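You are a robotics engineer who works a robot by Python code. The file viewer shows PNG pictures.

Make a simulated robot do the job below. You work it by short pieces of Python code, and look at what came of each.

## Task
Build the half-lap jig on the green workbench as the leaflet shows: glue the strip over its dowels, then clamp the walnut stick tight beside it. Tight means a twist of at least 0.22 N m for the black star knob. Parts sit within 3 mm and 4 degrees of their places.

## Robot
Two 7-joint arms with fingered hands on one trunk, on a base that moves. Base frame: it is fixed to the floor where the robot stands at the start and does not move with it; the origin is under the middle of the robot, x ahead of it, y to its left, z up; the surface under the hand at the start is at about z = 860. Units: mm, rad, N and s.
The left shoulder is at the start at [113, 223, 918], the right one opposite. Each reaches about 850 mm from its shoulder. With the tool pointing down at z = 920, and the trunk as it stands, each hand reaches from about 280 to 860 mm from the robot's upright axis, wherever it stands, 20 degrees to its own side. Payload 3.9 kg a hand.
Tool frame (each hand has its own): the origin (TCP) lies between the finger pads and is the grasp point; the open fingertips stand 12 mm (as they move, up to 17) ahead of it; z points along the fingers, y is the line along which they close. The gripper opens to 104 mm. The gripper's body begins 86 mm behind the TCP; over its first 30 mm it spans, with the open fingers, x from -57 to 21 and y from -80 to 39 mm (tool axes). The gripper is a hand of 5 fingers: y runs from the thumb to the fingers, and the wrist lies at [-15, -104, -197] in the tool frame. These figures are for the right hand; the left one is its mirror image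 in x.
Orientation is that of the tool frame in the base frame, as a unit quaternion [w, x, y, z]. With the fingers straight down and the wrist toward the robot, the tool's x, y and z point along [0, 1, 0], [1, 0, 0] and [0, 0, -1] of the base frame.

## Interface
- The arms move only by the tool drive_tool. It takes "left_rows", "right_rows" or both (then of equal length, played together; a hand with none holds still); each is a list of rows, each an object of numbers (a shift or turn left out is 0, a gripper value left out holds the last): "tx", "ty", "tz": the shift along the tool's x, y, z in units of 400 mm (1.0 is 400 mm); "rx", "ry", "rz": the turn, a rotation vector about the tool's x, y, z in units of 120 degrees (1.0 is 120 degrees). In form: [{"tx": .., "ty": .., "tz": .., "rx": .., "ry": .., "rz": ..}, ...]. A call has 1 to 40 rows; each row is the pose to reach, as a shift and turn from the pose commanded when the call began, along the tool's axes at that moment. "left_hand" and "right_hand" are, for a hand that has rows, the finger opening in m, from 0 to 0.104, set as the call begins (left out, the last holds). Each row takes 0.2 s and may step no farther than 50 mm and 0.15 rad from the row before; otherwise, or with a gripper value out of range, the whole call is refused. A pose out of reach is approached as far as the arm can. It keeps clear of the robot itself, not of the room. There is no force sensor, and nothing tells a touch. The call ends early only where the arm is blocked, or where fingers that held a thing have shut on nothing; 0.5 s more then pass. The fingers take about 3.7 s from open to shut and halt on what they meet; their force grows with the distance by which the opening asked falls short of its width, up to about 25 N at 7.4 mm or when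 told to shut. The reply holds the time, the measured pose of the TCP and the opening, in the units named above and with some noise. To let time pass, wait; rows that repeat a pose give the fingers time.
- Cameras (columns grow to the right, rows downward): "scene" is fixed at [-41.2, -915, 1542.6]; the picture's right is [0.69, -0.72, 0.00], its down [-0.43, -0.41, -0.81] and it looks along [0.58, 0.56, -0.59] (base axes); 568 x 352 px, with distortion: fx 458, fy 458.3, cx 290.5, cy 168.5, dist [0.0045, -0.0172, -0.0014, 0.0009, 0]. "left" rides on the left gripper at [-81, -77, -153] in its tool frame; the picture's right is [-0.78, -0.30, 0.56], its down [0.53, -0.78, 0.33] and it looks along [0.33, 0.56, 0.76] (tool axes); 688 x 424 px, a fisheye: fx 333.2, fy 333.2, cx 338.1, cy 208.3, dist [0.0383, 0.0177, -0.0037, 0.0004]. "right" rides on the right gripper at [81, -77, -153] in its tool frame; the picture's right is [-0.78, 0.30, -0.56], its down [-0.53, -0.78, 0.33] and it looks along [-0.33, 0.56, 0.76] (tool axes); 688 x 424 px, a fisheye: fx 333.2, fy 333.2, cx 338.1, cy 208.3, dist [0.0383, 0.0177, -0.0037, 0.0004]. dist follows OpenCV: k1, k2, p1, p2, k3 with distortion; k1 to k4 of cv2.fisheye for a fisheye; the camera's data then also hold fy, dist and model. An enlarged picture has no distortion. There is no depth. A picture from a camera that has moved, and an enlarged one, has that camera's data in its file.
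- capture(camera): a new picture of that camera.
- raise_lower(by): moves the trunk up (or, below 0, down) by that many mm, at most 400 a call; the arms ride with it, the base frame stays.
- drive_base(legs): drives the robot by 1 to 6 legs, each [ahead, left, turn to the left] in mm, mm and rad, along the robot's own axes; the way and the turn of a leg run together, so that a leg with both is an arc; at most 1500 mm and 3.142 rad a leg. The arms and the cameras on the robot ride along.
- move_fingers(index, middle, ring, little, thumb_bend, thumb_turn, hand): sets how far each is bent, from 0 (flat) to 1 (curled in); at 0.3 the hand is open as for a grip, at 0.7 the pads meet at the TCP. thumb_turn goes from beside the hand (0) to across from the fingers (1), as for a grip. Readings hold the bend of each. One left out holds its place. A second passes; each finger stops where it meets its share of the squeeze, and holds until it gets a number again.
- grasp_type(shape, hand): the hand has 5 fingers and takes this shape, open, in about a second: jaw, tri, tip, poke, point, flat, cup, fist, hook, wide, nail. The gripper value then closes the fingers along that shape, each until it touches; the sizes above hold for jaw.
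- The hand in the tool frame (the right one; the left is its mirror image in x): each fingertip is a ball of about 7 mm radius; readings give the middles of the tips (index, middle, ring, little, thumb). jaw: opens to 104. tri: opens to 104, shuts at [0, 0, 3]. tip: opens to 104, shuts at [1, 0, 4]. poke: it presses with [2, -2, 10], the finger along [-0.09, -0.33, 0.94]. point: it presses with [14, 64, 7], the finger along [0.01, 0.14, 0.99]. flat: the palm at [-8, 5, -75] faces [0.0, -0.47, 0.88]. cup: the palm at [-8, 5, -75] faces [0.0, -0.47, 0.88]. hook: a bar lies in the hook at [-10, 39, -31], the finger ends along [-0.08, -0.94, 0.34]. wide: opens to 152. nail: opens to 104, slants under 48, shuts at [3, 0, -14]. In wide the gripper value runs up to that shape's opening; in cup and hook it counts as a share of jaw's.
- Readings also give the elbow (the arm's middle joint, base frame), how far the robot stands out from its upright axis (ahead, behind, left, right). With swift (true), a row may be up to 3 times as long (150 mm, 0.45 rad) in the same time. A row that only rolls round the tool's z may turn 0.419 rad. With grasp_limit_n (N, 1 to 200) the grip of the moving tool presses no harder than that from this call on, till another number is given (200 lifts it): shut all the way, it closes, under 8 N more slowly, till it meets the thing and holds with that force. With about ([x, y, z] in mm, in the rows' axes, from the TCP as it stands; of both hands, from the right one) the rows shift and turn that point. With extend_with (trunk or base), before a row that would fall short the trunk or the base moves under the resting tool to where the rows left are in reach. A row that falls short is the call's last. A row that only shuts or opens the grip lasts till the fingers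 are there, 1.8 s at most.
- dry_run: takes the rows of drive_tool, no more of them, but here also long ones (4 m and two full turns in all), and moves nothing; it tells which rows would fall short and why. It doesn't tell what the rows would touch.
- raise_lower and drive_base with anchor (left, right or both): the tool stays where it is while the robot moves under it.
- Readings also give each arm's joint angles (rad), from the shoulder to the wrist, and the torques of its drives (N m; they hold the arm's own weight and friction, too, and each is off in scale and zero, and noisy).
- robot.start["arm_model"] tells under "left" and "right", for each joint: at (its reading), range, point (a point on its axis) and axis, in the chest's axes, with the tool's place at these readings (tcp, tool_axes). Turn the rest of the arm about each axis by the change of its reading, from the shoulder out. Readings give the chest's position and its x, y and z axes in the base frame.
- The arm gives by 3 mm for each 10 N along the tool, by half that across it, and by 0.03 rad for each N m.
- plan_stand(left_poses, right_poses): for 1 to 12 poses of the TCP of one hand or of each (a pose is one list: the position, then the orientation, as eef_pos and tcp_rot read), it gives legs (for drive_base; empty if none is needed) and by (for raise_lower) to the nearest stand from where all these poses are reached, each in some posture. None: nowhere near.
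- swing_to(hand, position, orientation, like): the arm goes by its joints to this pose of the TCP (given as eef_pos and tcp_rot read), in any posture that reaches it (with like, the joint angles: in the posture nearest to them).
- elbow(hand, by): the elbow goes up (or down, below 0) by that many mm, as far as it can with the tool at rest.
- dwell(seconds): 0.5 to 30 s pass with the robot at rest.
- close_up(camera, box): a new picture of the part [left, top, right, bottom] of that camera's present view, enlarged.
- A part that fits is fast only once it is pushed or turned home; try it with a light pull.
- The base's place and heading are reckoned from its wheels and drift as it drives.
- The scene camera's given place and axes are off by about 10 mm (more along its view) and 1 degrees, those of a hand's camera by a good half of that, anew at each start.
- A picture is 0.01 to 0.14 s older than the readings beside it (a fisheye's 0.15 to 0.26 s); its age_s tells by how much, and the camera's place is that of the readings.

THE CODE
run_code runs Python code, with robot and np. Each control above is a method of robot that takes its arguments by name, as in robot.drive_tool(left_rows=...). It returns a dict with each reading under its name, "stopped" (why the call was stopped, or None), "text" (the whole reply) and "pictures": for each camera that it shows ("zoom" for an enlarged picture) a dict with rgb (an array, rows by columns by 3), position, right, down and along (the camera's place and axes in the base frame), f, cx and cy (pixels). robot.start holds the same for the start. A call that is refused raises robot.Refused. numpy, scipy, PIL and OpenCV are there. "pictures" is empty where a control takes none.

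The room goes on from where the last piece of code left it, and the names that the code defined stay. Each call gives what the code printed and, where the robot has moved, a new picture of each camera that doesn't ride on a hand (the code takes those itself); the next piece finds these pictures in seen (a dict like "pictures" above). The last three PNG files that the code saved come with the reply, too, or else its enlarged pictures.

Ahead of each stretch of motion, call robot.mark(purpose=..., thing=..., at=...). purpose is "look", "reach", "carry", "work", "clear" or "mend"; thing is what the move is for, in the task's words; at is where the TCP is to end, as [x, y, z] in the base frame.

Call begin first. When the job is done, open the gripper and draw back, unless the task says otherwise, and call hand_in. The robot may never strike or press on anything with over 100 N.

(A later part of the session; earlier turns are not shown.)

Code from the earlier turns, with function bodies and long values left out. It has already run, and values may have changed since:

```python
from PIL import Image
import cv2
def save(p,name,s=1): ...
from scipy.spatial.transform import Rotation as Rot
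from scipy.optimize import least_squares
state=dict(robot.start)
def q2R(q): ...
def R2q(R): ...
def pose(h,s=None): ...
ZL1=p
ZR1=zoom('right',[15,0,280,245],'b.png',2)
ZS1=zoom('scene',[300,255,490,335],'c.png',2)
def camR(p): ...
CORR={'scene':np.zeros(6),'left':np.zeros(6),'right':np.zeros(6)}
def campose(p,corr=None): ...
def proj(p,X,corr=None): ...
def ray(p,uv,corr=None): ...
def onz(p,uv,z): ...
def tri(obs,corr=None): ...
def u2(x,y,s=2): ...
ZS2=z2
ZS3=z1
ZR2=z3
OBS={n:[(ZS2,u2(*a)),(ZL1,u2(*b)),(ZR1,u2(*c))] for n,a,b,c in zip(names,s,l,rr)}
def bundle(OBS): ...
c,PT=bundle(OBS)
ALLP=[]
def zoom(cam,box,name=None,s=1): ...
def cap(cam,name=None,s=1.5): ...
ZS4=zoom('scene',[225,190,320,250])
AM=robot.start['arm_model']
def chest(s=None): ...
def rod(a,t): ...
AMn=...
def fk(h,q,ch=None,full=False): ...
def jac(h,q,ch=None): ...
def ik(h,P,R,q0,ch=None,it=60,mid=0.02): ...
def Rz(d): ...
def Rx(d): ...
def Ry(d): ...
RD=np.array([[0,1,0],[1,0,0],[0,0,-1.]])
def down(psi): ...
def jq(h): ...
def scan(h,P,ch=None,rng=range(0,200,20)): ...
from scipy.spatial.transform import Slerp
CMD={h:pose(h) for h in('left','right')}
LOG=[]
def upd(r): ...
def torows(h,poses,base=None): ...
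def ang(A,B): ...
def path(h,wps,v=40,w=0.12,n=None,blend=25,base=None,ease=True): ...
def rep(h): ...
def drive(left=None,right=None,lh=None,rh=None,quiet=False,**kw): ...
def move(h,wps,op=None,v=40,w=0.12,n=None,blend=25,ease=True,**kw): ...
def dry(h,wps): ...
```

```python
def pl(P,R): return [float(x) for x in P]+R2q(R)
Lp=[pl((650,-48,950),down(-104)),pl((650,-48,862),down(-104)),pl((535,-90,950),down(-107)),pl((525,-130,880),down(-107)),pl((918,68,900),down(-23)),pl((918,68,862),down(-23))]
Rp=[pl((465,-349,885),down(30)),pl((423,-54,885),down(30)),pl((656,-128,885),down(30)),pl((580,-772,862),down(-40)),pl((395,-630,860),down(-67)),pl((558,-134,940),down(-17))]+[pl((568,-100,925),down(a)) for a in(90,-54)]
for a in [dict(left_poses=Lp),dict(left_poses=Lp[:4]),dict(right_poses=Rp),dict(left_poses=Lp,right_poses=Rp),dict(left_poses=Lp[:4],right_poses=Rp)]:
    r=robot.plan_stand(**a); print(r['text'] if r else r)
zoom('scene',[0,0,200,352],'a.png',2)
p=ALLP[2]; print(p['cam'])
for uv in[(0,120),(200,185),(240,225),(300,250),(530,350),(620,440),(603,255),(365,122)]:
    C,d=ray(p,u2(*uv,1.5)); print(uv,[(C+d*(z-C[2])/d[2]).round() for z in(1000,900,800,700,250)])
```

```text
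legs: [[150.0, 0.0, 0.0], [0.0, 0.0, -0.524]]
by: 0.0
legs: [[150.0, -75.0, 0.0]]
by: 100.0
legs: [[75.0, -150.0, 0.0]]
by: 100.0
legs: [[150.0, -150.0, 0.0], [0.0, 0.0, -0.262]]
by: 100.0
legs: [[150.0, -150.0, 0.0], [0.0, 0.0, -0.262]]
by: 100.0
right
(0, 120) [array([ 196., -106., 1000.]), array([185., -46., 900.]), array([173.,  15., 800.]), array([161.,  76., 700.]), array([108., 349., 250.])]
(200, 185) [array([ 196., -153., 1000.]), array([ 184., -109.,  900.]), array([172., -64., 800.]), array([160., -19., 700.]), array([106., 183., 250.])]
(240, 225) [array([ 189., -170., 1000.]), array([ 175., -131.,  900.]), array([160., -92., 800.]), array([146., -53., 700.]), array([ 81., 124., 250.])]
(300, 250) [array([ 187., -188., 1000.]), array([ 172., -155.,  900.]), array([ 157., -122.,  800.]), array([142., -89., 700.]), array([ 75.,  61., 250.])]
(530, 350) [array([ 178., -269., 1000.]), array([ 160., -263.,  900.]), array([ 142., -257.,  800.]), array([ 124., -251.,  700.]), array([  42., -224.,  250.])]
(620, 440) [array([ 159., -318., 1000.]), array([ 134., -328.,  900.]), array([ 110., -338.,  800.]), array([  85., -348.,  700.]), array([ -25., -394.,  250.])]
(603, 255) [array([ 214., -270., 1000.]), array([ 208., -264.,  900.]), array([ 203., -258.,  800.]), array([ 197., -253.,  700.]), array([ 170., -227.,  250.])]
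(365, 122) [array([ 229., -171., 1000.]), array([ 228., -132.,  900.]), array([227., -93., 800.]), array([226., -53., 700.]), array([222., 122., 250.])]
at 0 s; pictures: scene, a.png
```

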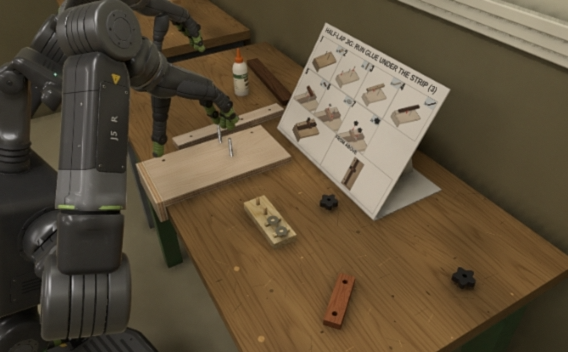

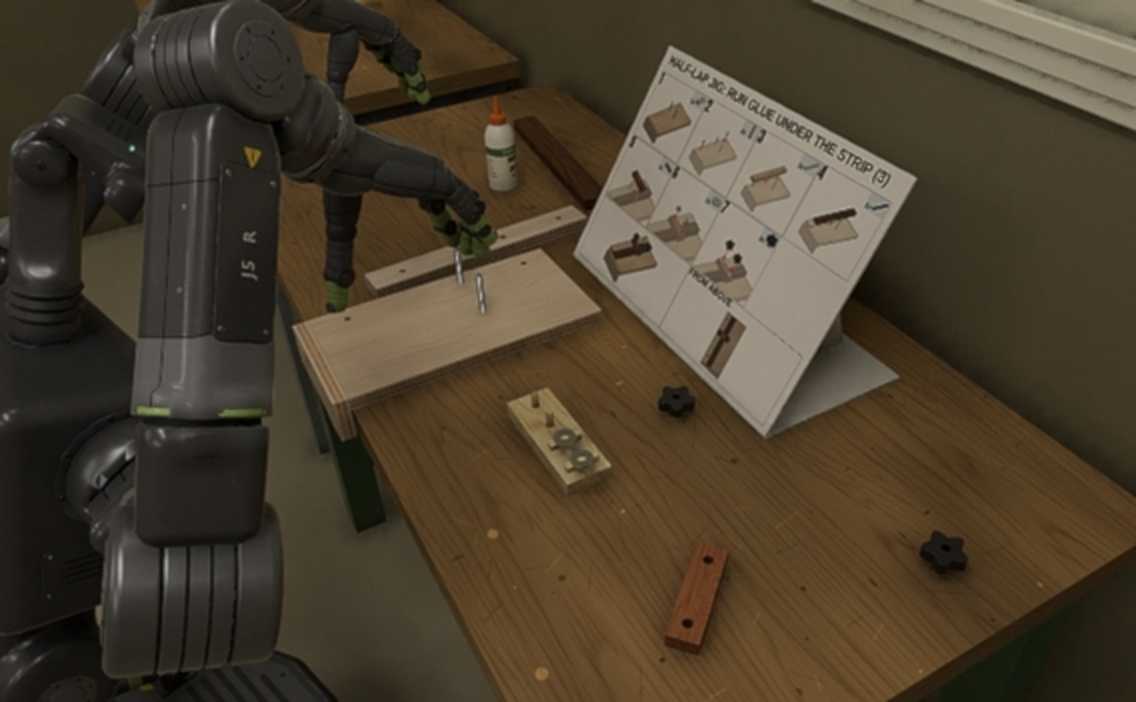

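```python
# keep start views for calibration
V0=[zoom('left',b) for b in([400,120,560,280],[530,60,688,220],[540,230,688,400],[400,270,560,424],[250,130,420,300])]+[zoom('right',b) for b in([20,20,180,180],[130,20,290,180],[120,160,280,320],[220,150,360,300],[220,270,370,424])]
for uv in[(397,66),(405,155),(407,200),(417,270),(437,508)]:
    C,d=ray(ZS3,u2(*uv)); t=((np.array([812.5,85.8])-C[:2])@d[:2])/(d[:2]@d[:2]); print(uv,C+t*d, 'mm/px',t/ZS3['f']/2)
robot.mark(purpose='reach',thing='first dowel',at=[465,-349,960])
r=upd(robot.raise_lower(by=250)); print(r['text'])
```

```text
(397, 66) [812.223  86.032 994.593] mm/px 0.308260327526841
(405, 155) [812.266  85.996 966.542] mm/px 0.3106557196060249
(407, 200) [811.819  86.371 952.133] mm/px 0.3119252930254862
(417, 270) [812.709  85.625 929.203] mm/px 0.31399974390385443
(437, 508) [812.512  85.79  847.994] mm/px 0.3218597354611015
time_s: 3.6
left_eef_pos: [498.5, -79.9, 1380.7]
left_tcp_rot: [0.001, 0.707, 0.707, 0.002]
left_opening: 103.7
left_shape: jaw
left_bend: [0.3, 0.3, 0.3, 0.3, 0.3, 0.97]
left_fingertips: [[-5.4, 58.3, 2.7], [11.6, 58.8, 4.0], [27.7, 60.0, -0.5], [43.1, 57.5, -19.0], [-0.7, -59.0, 1.6]]
left_joint angles: [2.098, -0.253, -0.782, 0.733, 0.813, -1.963, 0.771]
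left_joint torques: [14.29, 2.59, 2.71, 0.33, -0.47, 0.64, -0.21]
left_elbow: [283.4, 130.1, 1367.6]
right_eef_pos: [309.2, -372.7, 1390.8]
right_tcp_rot: [-0.001, 0.707, 0.707, 0.0]
right_opening: 103.9
right_shape: jaw
right_bend: [0.3, 0.3, 0.3, 0.3, 0.3, 0.97]
right_fingertips: [[5.5, 58.4, 3.2], [-11.1, 58.9, 4.4], [-27.8, 58.6, 0.0], [-43.0, 56.9, -19.0], [-0.2, -59.2, 1.3]]
right_joint angles: [0.262, 2.22, 0.55, 1.632, 2.159, -1.583, 0.368]
right_joint torques: [4.09, 9.63, 5.1, -3.84, -0.08, 0.57, -0.11]
right_elbow: [-14.6, -477.1, 1403.6]
trunk travel left (down, up): [-316.0, 75.0]
robot x, y, heading: [0.7, 3.7, -0.003]
stands out: [574.0, 358.0, 287.0, 559.0]
chest position: [-23.6, -3.3, 1203.4]
chest axes: [[0.9998, 0.0001, -0.0223], [0.0, 1.0, 0.0026], [0.0223, -0.0026, 0.9997]]
at 4 s; pictures: scene, 048_zoom.png, 049_zoom.png, 050_zoom.png
```

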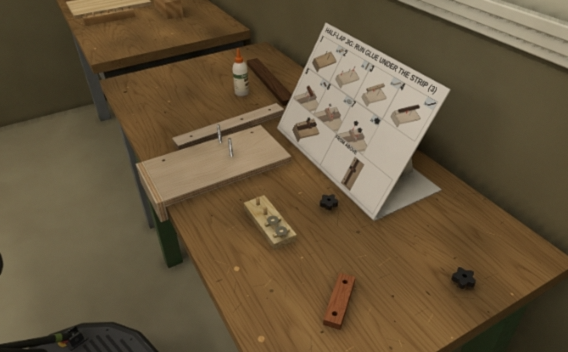

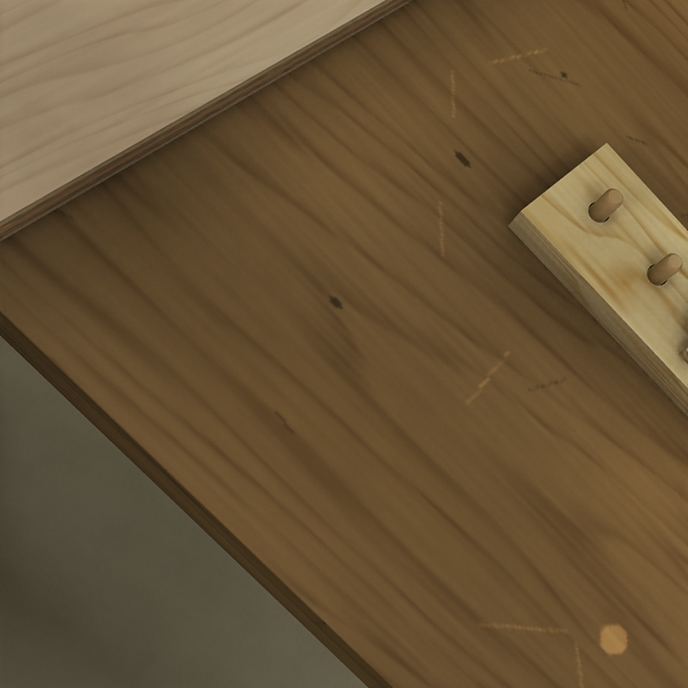

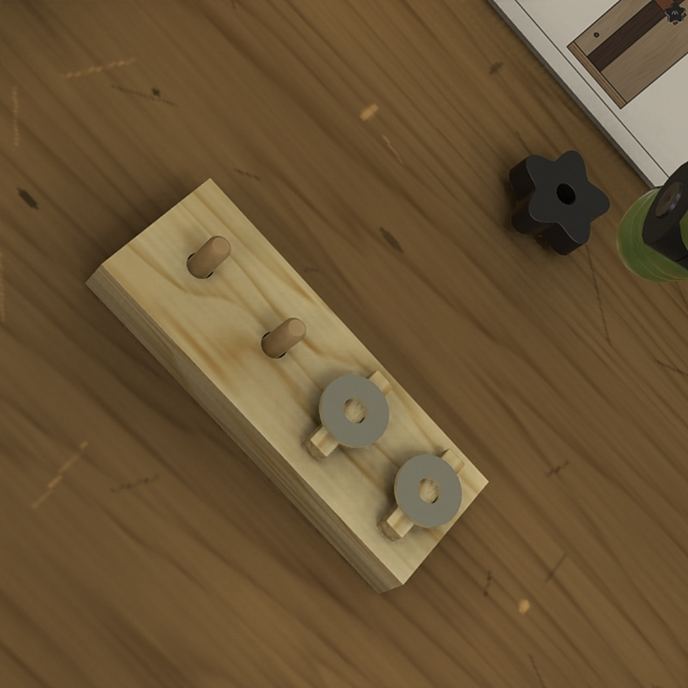

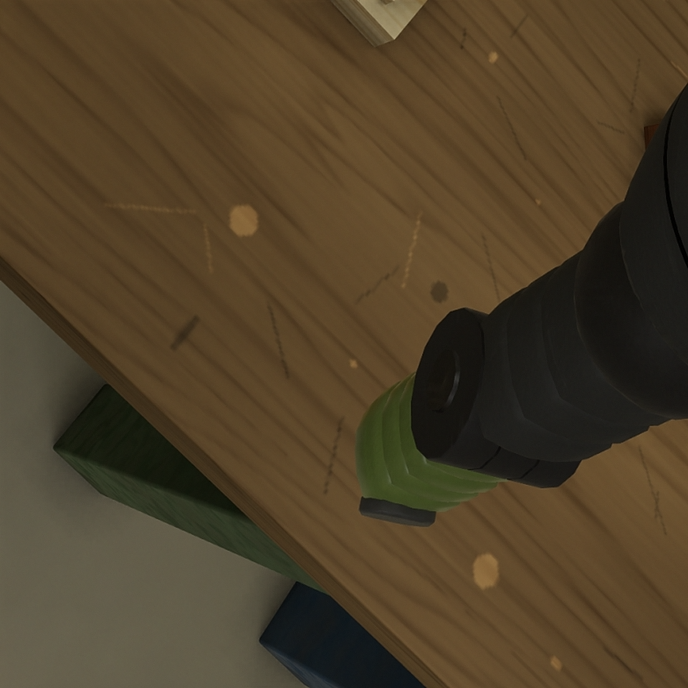

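```python
CMD={h:pose(h) for h in('left','right')}
SREF=[]
for y0 in range(35,352,55):
    for x0 in range(95,540,90):
        y0=min(y0,352-59); x0=min(x0,568-95)
        SREF.append(zoom('scene',[x0,y0,x0+95,y0+59]))
print(len(SREF))
cap('left','a.png');cap('right','b.png')
zoom('right',[0,200,330,424],'c.png',1.5)
```

```text
30
at 4 s; pictures: a.png, b.png, c.png
```

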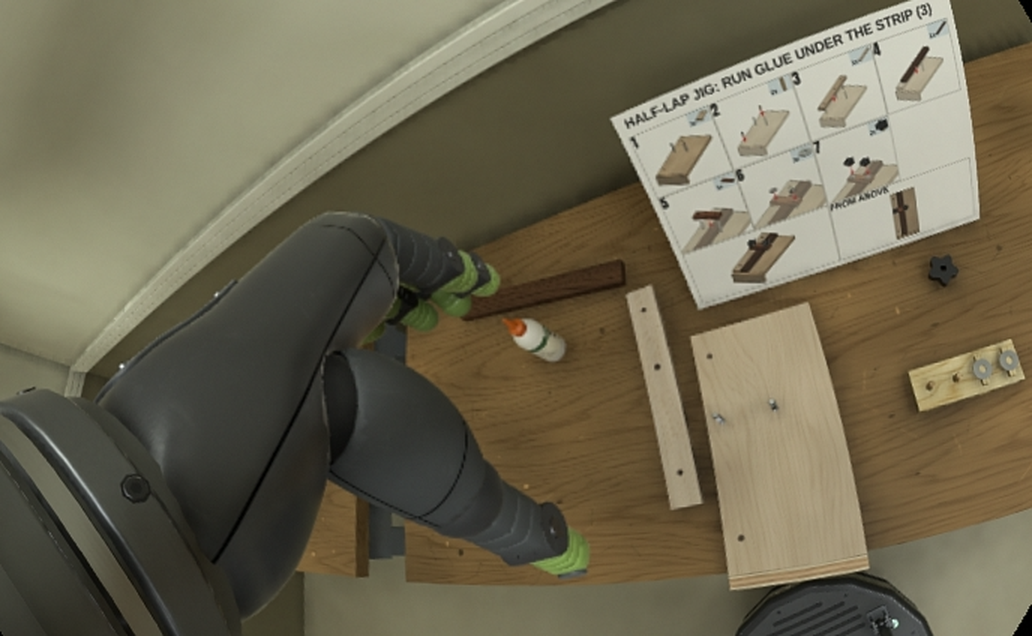

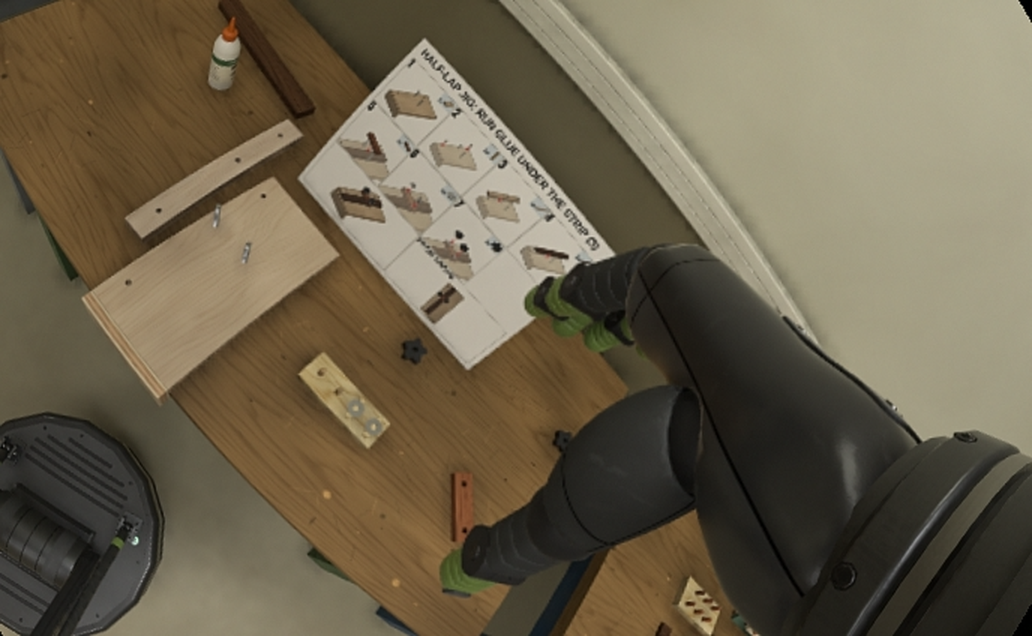

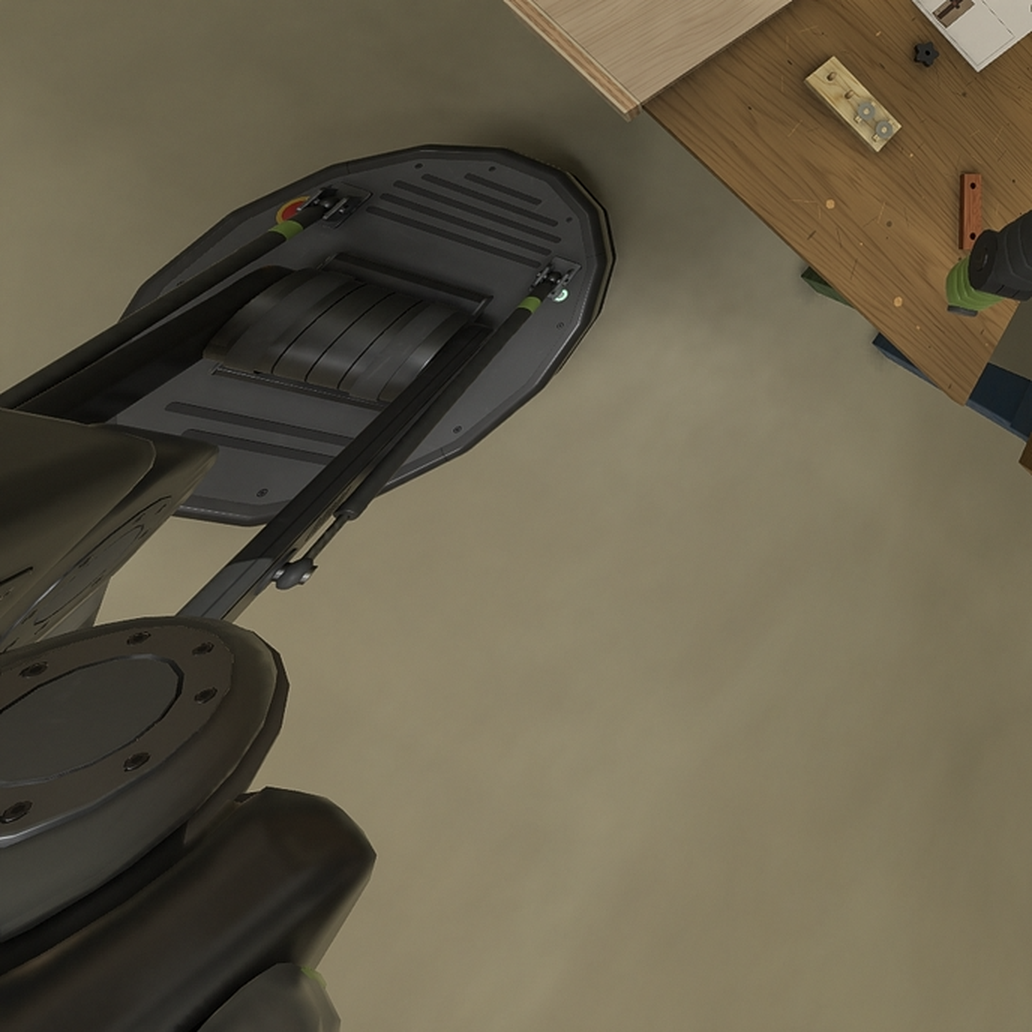

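```python
V1=[zoom('left',b) for b in([330,170,450,290],[430,180,550,300],[540,150,660,270],[560,250,680,370],[440,280,560,400],[320,280,440,400])]+[zoom('right',b) for b in([20,30,140,150],[110,20,230,140],[50,110,170,230],[130,150,250,270],[200,200,320,320],[190,300,310,420],[280,220,400,340])]
ZT=848.
def rect(p,c,half,res,z):
    n=int(round(half/res)); g=np.arange(-n,n+1)*res
    X,Y=np.meshgrid(c[0]+g,c[1]+g); uv=proj(p,np.c_[X.ravel(),Y.ravel(),np.full(X.size,z)]).astype(np.float32)
    H,W=p['rgb'].shape[:2]; ok=((uv[:,0]>=0)&(uv[:,0]<=W-1)&(uv[:,1]>=0)&(uv[:,1]<=H-1)).reshape(X.shape)
    return cv2.remap(np.asarray(p['rgb']).astype(np.float32),uv[:,0].reshape(X.shape),uv[:,1].reshape(X.shape),cv2.INTER_LINEAR),ok
mos=np.zeros((1401,1401,3),np.float32)
for p in SREF:
    im,ok=rect(p,(650,-230),700,1.,ZT); mos[ok]=im[ok]
mm=np.clip(mos*1.4,0,255).astype(np.uint8)
def hp(im,res,s0=.35,s1=3):
    g=np.log(im.mean(2)+8); return cv2.GaussianBlur(g,(0,0),s0/res)-cv2.GaussianBlur(g,(0,0),s1/res)
# table mask from scene picture polygons
S0=cap('scene'); mk=np.zeros((352,568),np.uint8)
cv2.fillPoly(mk,[np.array([(106,84),(266,46),(296,72),(420,162),(560,258),(440,345),(245,345),(176,212),(140,155)])],1)
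for pg in([(130,155),(170,133),(275,98),(240,55),(262,54),(300,90),(326,15),(460,90),(420,165),(446,190),(374,226),(290,150),(296,165),(172,214),(160,228)],[(228,42),(252,42),(253,101),(230,101)],[(238,200),(265,190),(302,235),(300,243),(270,255),(240,212)],[(315,190),(343,190),(343,215),(315,215)],[(336,268),(360,272),(344,333),(318,328)],[(447,262),(480,262),(480,294),(447,294)]): cv2.fillPoly(mk,[np.array(pg)],0)
g=np.arange(-700,701); X,Y=np.meshgrid(650+g,-230+g); Sp=dict(S0); 
uv=proj(S0,np.c_[X.ravel(),Y.ravel(),np.full(X.size,ZT)].astype(float)).astype(np.float32)
M=cv2.remap(mk,uv[:,0].reshape(X.shape),uv[:,1].reshape(X.shape),cv2.INTER_NEAREST); M=cv2.erode(M*(mos.sum(2)>0).astype(np.uint8),np.ones((15,15),np.uint8))
ft=cv2.goodFeaturesToTrack(hp(mos,1.,.6,3),130,0.01,22,mask=M,blockSize=7)[:,0]
LM={}
def addlm(name,X,refs):
    best=None
    for p in refs:
        uv=proj(p,X); H,W=p['rgb'].shape[:2]; m=min(uv[0],uv[1],W-uv[0],H-uv[1])
        if best is None or m>best[0]: best=(m,p,uv)
    LM[name]=dict(ref=best[1],uv=best[2],X=np.array(X,float),obs=[(best[1],best[2])])
for i,f in enumerate(ft):
    addlm('t%d'%i,np.array([650+f[0]-700,-230+f[1]-700,ZT]),SREF); cv2.circle(mm,(int(f[0]),int(f[1])),8,(255,0,0),1)
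for n in('H1','H2','T1','T2','T3'): addlm(n,PT[n],SREF)
addlm('W1',np.array([444.2,-414.8,877.9]),SREF);addlm('W2',np.array([433.1,-449.8,878.]),SREF)
Image.fromarray(np.ascontiguousarray(mm.transpose(1,0,2)[::-1,::-1])).save('a.png')
def match(p,search=8,names=None,thr=.75):
    out=0; res=.25
    for n,l in LM.items():
        if names is not None and n not in names: continue
        if l.get('off'): continue
        X=onz(l['ref'],l['uv'],l['X'][2]); C,R=campose(p)
        if (X-C)@R[:,2]<30: continue
        uv=proj(p,X); H,W=p['rgb'].shape[:2]
        if not(10<uv[0]<W-10 and 10<uv[1]<H-10): continue
        hs=9 if n[0]=='t' else 7
        a,oka=rect(l['ref'],X,hs,res,X[2]); b,okb=rect(p,X,hs+search,res,X[2])
        if not oka.all() or okb.mean()<.9: continue
        cc=cv2.matchTemplate(hp(b,res,.6),hp(a,res,.6),cv2.TM_CCOEFF_NORMED); iy,ix=np.unravel_index(cc.argmax(),cc.shape)
        l['obs']=[o for o in l['obs'] if o[0] is not p]
        if cc.max()<thr or min(ix,iy)<2 or max(ix,iy)>cc.shape[0]-3: continue
        c=cc[iy-1:iy+2,ix-1:ix+2]; gx=(c[1,2]-c[1,0])/2;gy=(c[2,1]-c[0,1])/2
        Hh=np.array([[c[1,2]+c[1,0]-2*c[1,1],(c[2,2]+c[0,0]-c[0,2]-c[2,0])/4],[0,c[2,1]+c[0,1]-2*c[1,1]]]);Hh[1,0]=Hh[0,1]
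        ev=np.linalg.eigvalsh(-Hh)
        if ev[0]<0.08*ev[1]: continue
        d=-np.linalg.solve(Hh,[gx,gy]); sh=(np.array([ix,iy])+d-(cc.shape[0]-1)/2)*res
        l['obs'].append((p,proj(p,X+np.r_[sh,0]))); out+=1
    return out
print([match(p,12) for p in V0+V1])
```

```text
[1, 5, 6, 1, 6, 13, 6, 9, 7, 13, 4, 2, 6, 8, 2, 13, 35, 7, 6, 7, 6, 13, 10]
at 4 s; pictures: a.png
```

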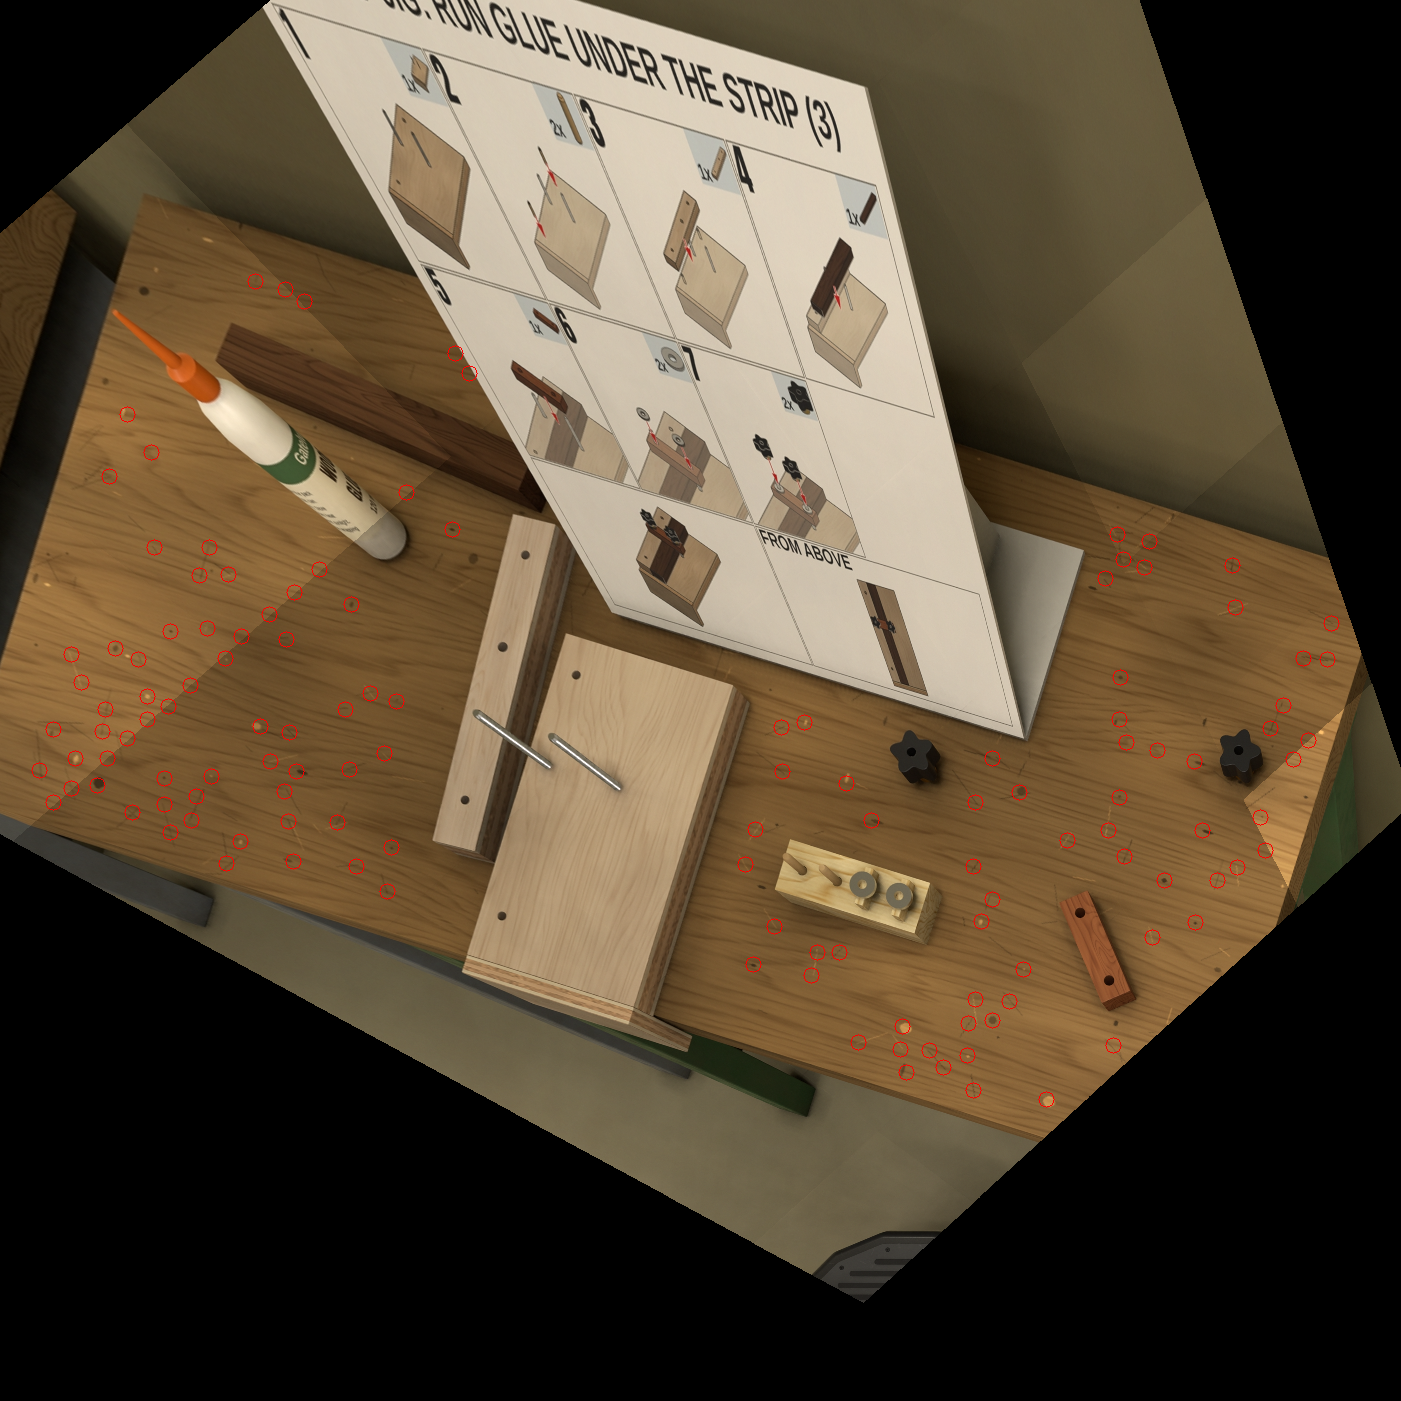

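```python
STN={}; STAND={0:np.zeros(3)}; STAND_T=[(-1,0)]; REFSTAND=0
def standof(t): return [s for t0,s in STAND_T if t>t0][-1]
for p in(ZS1,ZS2,ZS3,ZL1,ZR1,ZR2): p['t']=0.0; p['poses']={h:pose(h,robot.start) for h in('left','right')}
def rv(w):
    t=np.linalg.norm(w); return np.eye(3) if t<1e-12 else rod(w/t,t)
def campose(p,corr=None):
    c=CORR[p['cam']]
    if '_R' not in p: p['_R']=camR(p)
    R=p['_R']; C=np.array(p['position'],float)+R@c[:3]; R=R@rv(c[3:])
    if p['cam']!='scene':
        s=STN.get((p['cam'],p['t']))
        if s is not None and 'poses' in p:
            T=p['poses'][p['cam']][0]; D=rv(s[3:]); C=T+s[:3]+D@(C-T); R=D@R
        b=STAND[standof(p['t'])]; D=rv(np.array([0,0,b[2]])); C=D@C+[b[0],b[1],0]; R=D@R
    return C,R
def calib(only=None,verbose=True):
    global ZT
    ob={}
    for n,l in LM.items():
        for p,uv in l['obs'][1:]:
            k=(p['cam'],p['t'])
            if only is None or k in only: ob.setdefault(k,[]).append((n,p,uv))
    ks=list(ob); ns=list(LM); fz=[n for n in ns if n[0]!='t']; st=[s for s in STAND if s!=REFSTAND]
    if not ks: return
    D=np.array([[(LM[n]['uv'][0]-LM[n]['ref']['cx'])/LM[n]['ref']['f'],(LM[n]['uv'][1]-LM[n]['ref']['cy'])/LM[n]['ref']['f'],1] for n in ns])
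    idx={k:np.array([ns.index(o[0]) for o in ob[k]]) for k in ks}; iz=[ns.index(n) for n in fz]
    dd={k:np.array([[(uv[0]-p['cx'])/p['f'],(uv[1]-p['cy'])/p['f'],1] for n,p,uv in ob[k]]) for k in ks}
    for k in ks: dd[k]/=np.linalg.norm(dd[k],axis=1)[:,None]
    sg=np.array([8,8,15,.015,.015,.015]+[4,4,6,.008,.008,.008]*2)
    g0=np.r_[CORR['scene'],CORR['left'],CORR['right'],ZT,[LM[n]['X'][2] for n in fz],np.ravel([STAND[s] for s in st])]
    def f(x,ret=False):
        g=g0 if only else x[6*len(ks):]
        for i,k in enumerate(ks): STN[k]=x[6*i:6*i+6]
        CORR.update(scene=g[:6],left=g[6:12],right=g[12:18]); z=np.full(len(ns),g[18]); z[iz]=g[19:19+len(fz)]
        r=[g[:18]/sg,(z[iz]-g0[19:19+len(fz)])/20]
        for i,s in enumerate(st): STAND[s]=g[19+len(fz)+3*i:][:3]; r.append(STAND[s]/[20,20,.03])
        C,R=campose(SREF[0]); d=D@R.T; X=C+d*((z-C[2])/d[:,2])[:,None]; E={}
        for k in ks:
            C,R=campose(ob[k][0][1]); e=np.cross(X[idx[k]]-C,dd[k]@R.T); en=np.linalg.norm(e,axis=1); E[k]=en
            u=en/.15; r.append((e/.15*np.sqrt(np.log1p(u*u/4)*4/(u*u+1e-12))[:,None]).ravel()); r.append(STN[k]/[.4,.4,.4,.002,.002,.002])
        return (X,E,g[18]) if ret else np.concatenate(r)
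    x0=np.concatenate([STN.get(k,np.zeros(6)) for k in ks]+([] if only else [g0]))
    o=least_squares(f,x0,x_scale='jac',max_nfev=150); X,E,ZT=f(o.x,True)
    for n,x in zip(ns,X): LM[n]['X']=x
    if verbose:
        if not only: print('ZT',ZT,CORR,STAND); print({n:LM[n]['X'] for n in fz})
        for k in ks[-8:]: print(k,len(E[k]),'med %.2f'%np.median(E[k]),'bad',(E[k]>.6).sum(),STN[k][:3].round(2),(STN[k][3:]*1000).round(1))
calib(); print([match(p,4) for p in V0+V1]); calib()
for n in OBS: PT[n],e=tri(OBS[n]); print(n,PT[n],e)
```

```text
ZT 856.8069721826348 {'scene': array([ 5.728, -0.989, 24.815, -0.018, -0.001,  0.025]), 'left': array([ 2.324,  1.579, -1.148,  0.002,  0.006,  0.004]), 'right': array([-0.374, -1.106, -2.009,  0.011, -0.009,  0.005])} {0: array([0., 0., 0.])}
{'H1': array([419.394, -56.191, 874.458]), 'H2': array([ 647.675, -128.844,  874.642]), 'T1': array([529.597, -21.593, 874.702]), 'T2': array([674.885, -57.924, 874.92 ]), 'T3': array([762.014, -80.145, 874.923]), 'W1': array([ 444.377, -405.047,  877.9  ]), 'W2': array([ 433.243, -439.767,  878.   ])}
('right', 3.6) 84 med 0.07 bad 0 [ 0.23  0.14 -0.27] [-1.1  0.2 -0.2]
('left', 0.0) 19 med 0.08 bad 0 [ 0.1  -0.55 -0.31] [ 1.2 -0.2 -0. ]
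('right', 0.0) 48 med 0.09 bad 1 [-0.23 -0.13  0.27] [ 1.8 -0.5  0.5]
('left', 3.6) 35 med 0.10 bad 0 [-0.12  0.54  0.29] [-1.3  0.2 -0.4]
[1, 5, 6, 1, 6, 13, 5, 9, 6, 13, 4, 2, 7, 9, 2, 14, 35, 7, 6, 7, 5, 13, 9]
ZT 857.8724496015551 {'scene': array([ 5.554, -1.732, 24.026, -0.018, -0.001,  0.025]), 'left': array([ 1.892,  1.48 , -2.095,  0.002,  0.006,  0.004]), 'right': array([ 0.14 , -1.2  , -2.938,  0.011, -0.009,  0.005])} {0: array([0., 0., 0.])}
{'H1': array([419.09 , -56.247, 875.538]), 'H2': array([ 647.36 , -128.902,  875.702]), 'T1': array([529.284, -21.664, 875.782]), 'T2': array([674.574, -57.982, 875.976]), 'T3': array([761.697, -80.206, 875.973]), 'W1': array([ 444.83 , -404.263,  877.9  ]), 'W2': array([ 433.677, -439.037,  878.   ])}
('right', 3.6) 84 med 0.07 bad 0 [ 0.22  0.13 -0.27] [-1.   0.2 -0.1]
('left', 0.0) 19 med 0.07 bad 0 [ 0.1  -0.56 -0.29] [ 1.2 -0.1 -0. ]
('right', 0.0) 47 med 0.08 bad 1 [-0.22 -0.13  0.29] [ 1.8 -0.4  0.5]
('left', 3.6) 38 med 0.11 bad 0 [-0.12  0.55  0.28] [-1.4  0.2 -0.4]
B_fl [ 687.595 -119.299  874.588] [0.39, 0.42, 0.03]
B_fr [ 636.722 -278.817  874.666] [0.23, 0.18, 0.09]
B_nl [365.627 -18.293 876.057] [0.4, 0.24, 0.6]
B_nr [ 315.439 -177.924  875.6  ] [0.2, 0.83, 1.01]
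H1 [418.873 -56.475 875.646] [0.12, 0.05, 0.1]
H2 [ 647.438 -128.762  875.614] [0.01, 0.26, 0.25]
S1 [ 561.954 -101.611  926.675] [0.81, 0.22, 0.85]
S2 [ 540.982 -168.048  927.053] [0.12, 0.36, 0.43]
T_nl [491.005   9.55  875.874] [0.13, 0.13, 0.12]
T_nr [481.06  -30.967 874.848] [0.52, 0.42, 0.14]
T_fl [799.399 -69.314 876.262] [0.1, 0.33, 0.42]
T_fr [ 789.76  -109.556  875.851] [0.29, 0.3, 0.03]
T1 [529.258 -21.6   875.735] [0.16, 0.16, 0.12]
T2 [673.988 -58.581 876.496] [0.17, 0.05, 0.13]
T3 [761.141 -80.586 876.351] [0.18, 0.15, 0.31]
K_f [ 489.937 -333.964  875.618] [0.14, 0.14, 0.26]
K_n [ 442.474 -318.718  875.531] [0.36, 0.38, 0.03]
at 4 s; pictures: none, as the robot has not moved
```

```python
for n in('W1','W2'): LM[n]['X'][2]=886
def ik(h,P,R,q0,ch=None,it=50,mid=0.02,mar=.05):
    m=AMn[h]; lo=m['lo']+mar;hi=m['hi']-mar; lo=lo.copy(); lo[3]=.3; q=np.clip(np.array(q0,float),lo,hi); W=np.array([1/300]*3+[1]*3); P=np.array(P,float)
    for k in range(it):
        p,r,pts,axs=fk(h,q,ch,True); J=np.r_[np.cross(axs,p-pts).T,axs.T]*W[:,None]
        e=np.r_[P-p,cv2.Rodrigues(R@r.T)[0].ravel()]*W
        if np.linalg.norm(e)<1e-3 and k>6: break
        u=(q-(lo+hi)/2)/((hi-lo)/2); g=-mid*u**5*5 if k<it-15 else 0*u
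        free=np.ones(7,bool)
        for _ in range(3):
            Jf=J*free; Ji=Jf.T@np.linalg.inv(Jf@Jf.T+(1e-5+.02*e@e)*np.eye(6)); dq=Ji@e+(np.eye(7)-Ji@Jf)@(g*free)
            bad=((q+dq<lo)&(q<=lo+1e-6))|((q+dq>hi)&(q>=hi-1e-6))
            if not (bad&free).any(): break
            free&=~bad
        dq*=min(1,.3/max(1e-9,np.abs(dq).max())); q=np.clip(q+dq,lo,hi)
    return q,np.linalg.norm(e)*300
QN={'left':np.array([.8,.6,-.6,1.5,1.0,-1.0,.5]),'right':np.array([.8,.6,.6,1.5,-1.0,-1.0,-.5])}
def chat(bx,by,hd):
    c,R=chest(); return Rz(hd)@c+[bx,by,0],Rz(hd)@R
ch=chat(190,-40,-10)
rng=np.random.default_rng(0)
for h,P,psi in[('right',(562,-101,935),0),('left',(640,-50,875),-40)]:
    for i in range(14):
        q,e=ik(h,P,down(psi),rng.uniform(AMn[h]['lo'],AMn[h]['hi']),ch,120)
        if e<1: print(h,q,fk(h,q,ch,True)[2][3].round())
```

```text
right [ 1.022  0.343 -1.278  2.153 -2.654  1.793 -1.852] [ 414. -401. 1038.]
right [ 1.192  0.377 -1.44   2.153 -2.547  1.702 -1.7  ] [ 431. -414. 1084.]
right [ 1.101  0.362 -1.353  2.153 -2.602  1.752 -1.779] [ 422. -408. 1059.]
right [ 0.276 -0.245 -0.589  2.153  2.812  1.881 -2.905] [ 275. -191.  902.]
right [ 1.72   0.314 -1.944  2.154  0.827 -1.346  1.848] [ 461. -401. 1236.]
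left [ 0.57   0.439 -0.73   1.974  0.514 -1.424  0.371] [433. 271. 953.]
left [ 0.288 -0.135 -0.191  1.974  0.118 -1.645 -0.281] [338. 111. 895.]
left [ 1.955  0.369 -2.503  1.973  0.543 -0.553  1.797] [ 552.  230. 1298.]
left [ 0.898  0.643 -1.161  1.974 -2.487  1.217 -2.451] [ 487.  317. 1034.]
left [ 0.675  0.529 -0.875  1.973 -2.568  1.352 -2.65 ] [454. 293. 980.]
left [ 0.267 -0.277 -0.088  1.974  0.016 -1.656 -0.435] [322.  69. 903.]
at 4 s; pictures: none, as the robot has not moved
```

```python
QN=np.array([.7,.5,-.8,1.9,.6,-1.35,.5])
BA=-17.55
RS=np.array([[0,0,1],[0,1,0],[-1,0,0.]])   # side grasp (left): x down, y left, z ahead
AX=np.array([0,.602,.799])
def side(zhead,pitch): return Rz(zhead)@Ry(pitch)@RS
def yawrange(h,P,ch,c=0):
    q0,e=ik(h,P,down(c),QN,ch,80); out=[]
    for sg in(-1,1):
        q=q0;last=None
        for a in range(0,220,15):
            q,e=ik(h,P,down(c+sg*a),q,ch,30)
            if e>1.5: break
            last=c+sg*a
        out.append(last)
    return out
T=[('right','D',(460,-345,892),down(10)),('right','H1',(419,-56,892),down(30)),('right','H2',(647,-129,892),down(20)),('right','W',(430,-443,890),down(27)),('right','bar',(392,-620,870),down(-67)),('right','K2',(572,-760,875),down(-40)),
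('left','strip',(640,-50,873),down(-104)),('left','stripP',(533,-92,950),down(-107)),('left','stick',(903,62,873),down(-23)),('left','bottle',(800,80,925),side(-40,10))]
for st in[(150,0,0),(180,0,0),(170,-50,0),(180,-60,-17),(200,0,-17),(190,-20,-10),(210,40,-17)]:
    ch=chat(*st); s=''
    for h,n,P,R in T:
        q,e=ik(h,P,R,QN,ch,90); s+='%s %.0f/%.2f '%(n,e,q[3])
    print(st,s,'S1',yawrange('right',(562,-101,935),ch,20),yawrange('left',(562,-101,935),ch,-40),'S2',yawrange('right',(541,-168,935),ch,20))
```

```text
(150, 0, 0) D 0/2.38 H1 17/2.46 H2 0/1.86 W 0/2.09 bar 0/1.99 K2 0/0.85 strip 0/1.09 stripP 0/1.59 stick 35/0.30 bottle 0/1.44  S1 [-100, 230] [-190, 65] S2 [-85, 230]
(180, 0, 0) D 0/2.45 H1 37/2.46 H2 0/1.98 W 0/2.14 bar 0/2.04 K2 0/0.98 strip 0/1.26 stripP 0/1.71 stick 10/0.30 bottle 0/1.57  S1 [-70, 230] [-205, 80] S2 [-70, 230]
(170, -50, 0) D 14/2.46 H1 5/2.46 H2 0/1.91 W 0/2.27 bar 0/2.18 K2 0/1.22 strip 0/1.29 stripP 0/1.77 stick 13/0.30 bottle 0/1.56  S1 [-70, 230] [-235, 80] S2 [-70, 230]
(180, -60, -17) D 0/2.37 H1 0/2.34 H2 0/1.68 W 0/2.16 bar 0/2.08 K2 0/1.03 strip 0/1.67 stripP 0/2.08 stick 0/1.01 bottle 0/1.84  S1 [-85, 230] [-250, 50] S2 [-100, 230]
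(200, 0, -17) D 0/2.32 H1 8/2.46 H2 0/1.80 W 0/2.04 bar 0/1.95 K2 0/0.72 strip 0/1.68 stripP 0/2.03 stick 0/1.10 bottle 0/1.87  S1 [-100, 230] [-250, 65] S2 [-85, 230]
(190, -20, -10) D 0/2.42 H1 9/2.46 H2 0/1.86 W 0/2.15 bar 0/2.06 K2 0/0.98 strip 0/1.54 stripP 0/1.94 stick 0/0.85 bottle 0/1.76  S1 [-100, 230] [-250, 80] S2 [-70, 230]
(210, 40, -17) D 0/2.26 H1 28/2.46 H2 0/1.85 W 0/1.93 bar 0/1.83 K2 2/0.30 strip 0/1.64 stripP 0/1.97 stick 0/1.11 bottle 0/1.86  S1 [-85, 230] [-250, 65] S2 [-85, 230]
at 4 s; pictures: none, as the robot has not moved
```

```python
robot.mark(purpose='reach',thing='first dowel',at=[460,-345,960])
t0=state['time_s']
r=upd(robot.drive_base(legs=[[176.7,-32.7,-0.303]])); print(r['text'])
STAND[1]=np.zeros(3); STAND_T.append((t0,1)); REFSTAND=1
CMD={h:pose(h) for h in('left','right')}
cap('left','a.png');cap('right','b.png')
```

```text
time_s: 5.9
left_eef_pos: [625.8, -288.2, 1381.2]
left_tcp_rot: [0.0, 0.808, 0.589, -0.001]
left_opening: 103.9
left_shape: jaw
left_bend: [0.3, 0.3, 0.3, 0.3, 0.3, 0.97]
left_fingertips: [[-5.4, 58.3, 2.7], [11.6, 58.8, 4.0], [27.7, 60.0, -0.5], [43.1, 57.5, -19.0], [-0.7, -59.0, 1.6]]
left_joint angles: [2.103, -0.253, -0.78, 0.724, 0.817, -1.963, 0.766]
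left_joint torques: [13.4, 2.89, 2.9, 0.54, -0.53, 0.44, -0.07]
left_elbow: [482.0, -27.8, 1369.7]
right_eef_pos: [357.1, -509.0, 1392.5]
right_tcp_rot: [0.0, 0.808, 0.589, -0.001]
right_opening: 103.9
right_shape: jaw
right_bend: [0.3, 0.3, 0.3, 0.3, 0.3, 0.97]
right_fingertips: [[5.5, 58.4, 3.2], [-11.1, 58.9, 4.4], [-27.8, 58.6, 0.0], [-43.0, 56.9, -19.0], [-0.2, -59.2, 1.3]]
right_joint angles: [0.26, 2.222, 0.552, 1.63, 2.161, -1.585, 0.37]
right_joint torques: [3.64, 10.01, 4.85, -3.6, -0.07, 0.66, 0.03]
right_elbow: [13.5, -510.2, 1405.8]
trunk travel left (down, up): [-316.0, 75.0]
robot x, y, heading: [174.3, -63.7, -0.31]
stands out: [574.0, 358.0, 287.0, 558.0]
chest position: [153.0, -55.7, 1201.9]
chest axes: [[0.9516, -0.3064, -0.0225], [0.3065, 0.9519, 0.0025], [0.0206, -0.0093, 0.9997]]
at 6 s; pictures: scene, a.png, b.png
```

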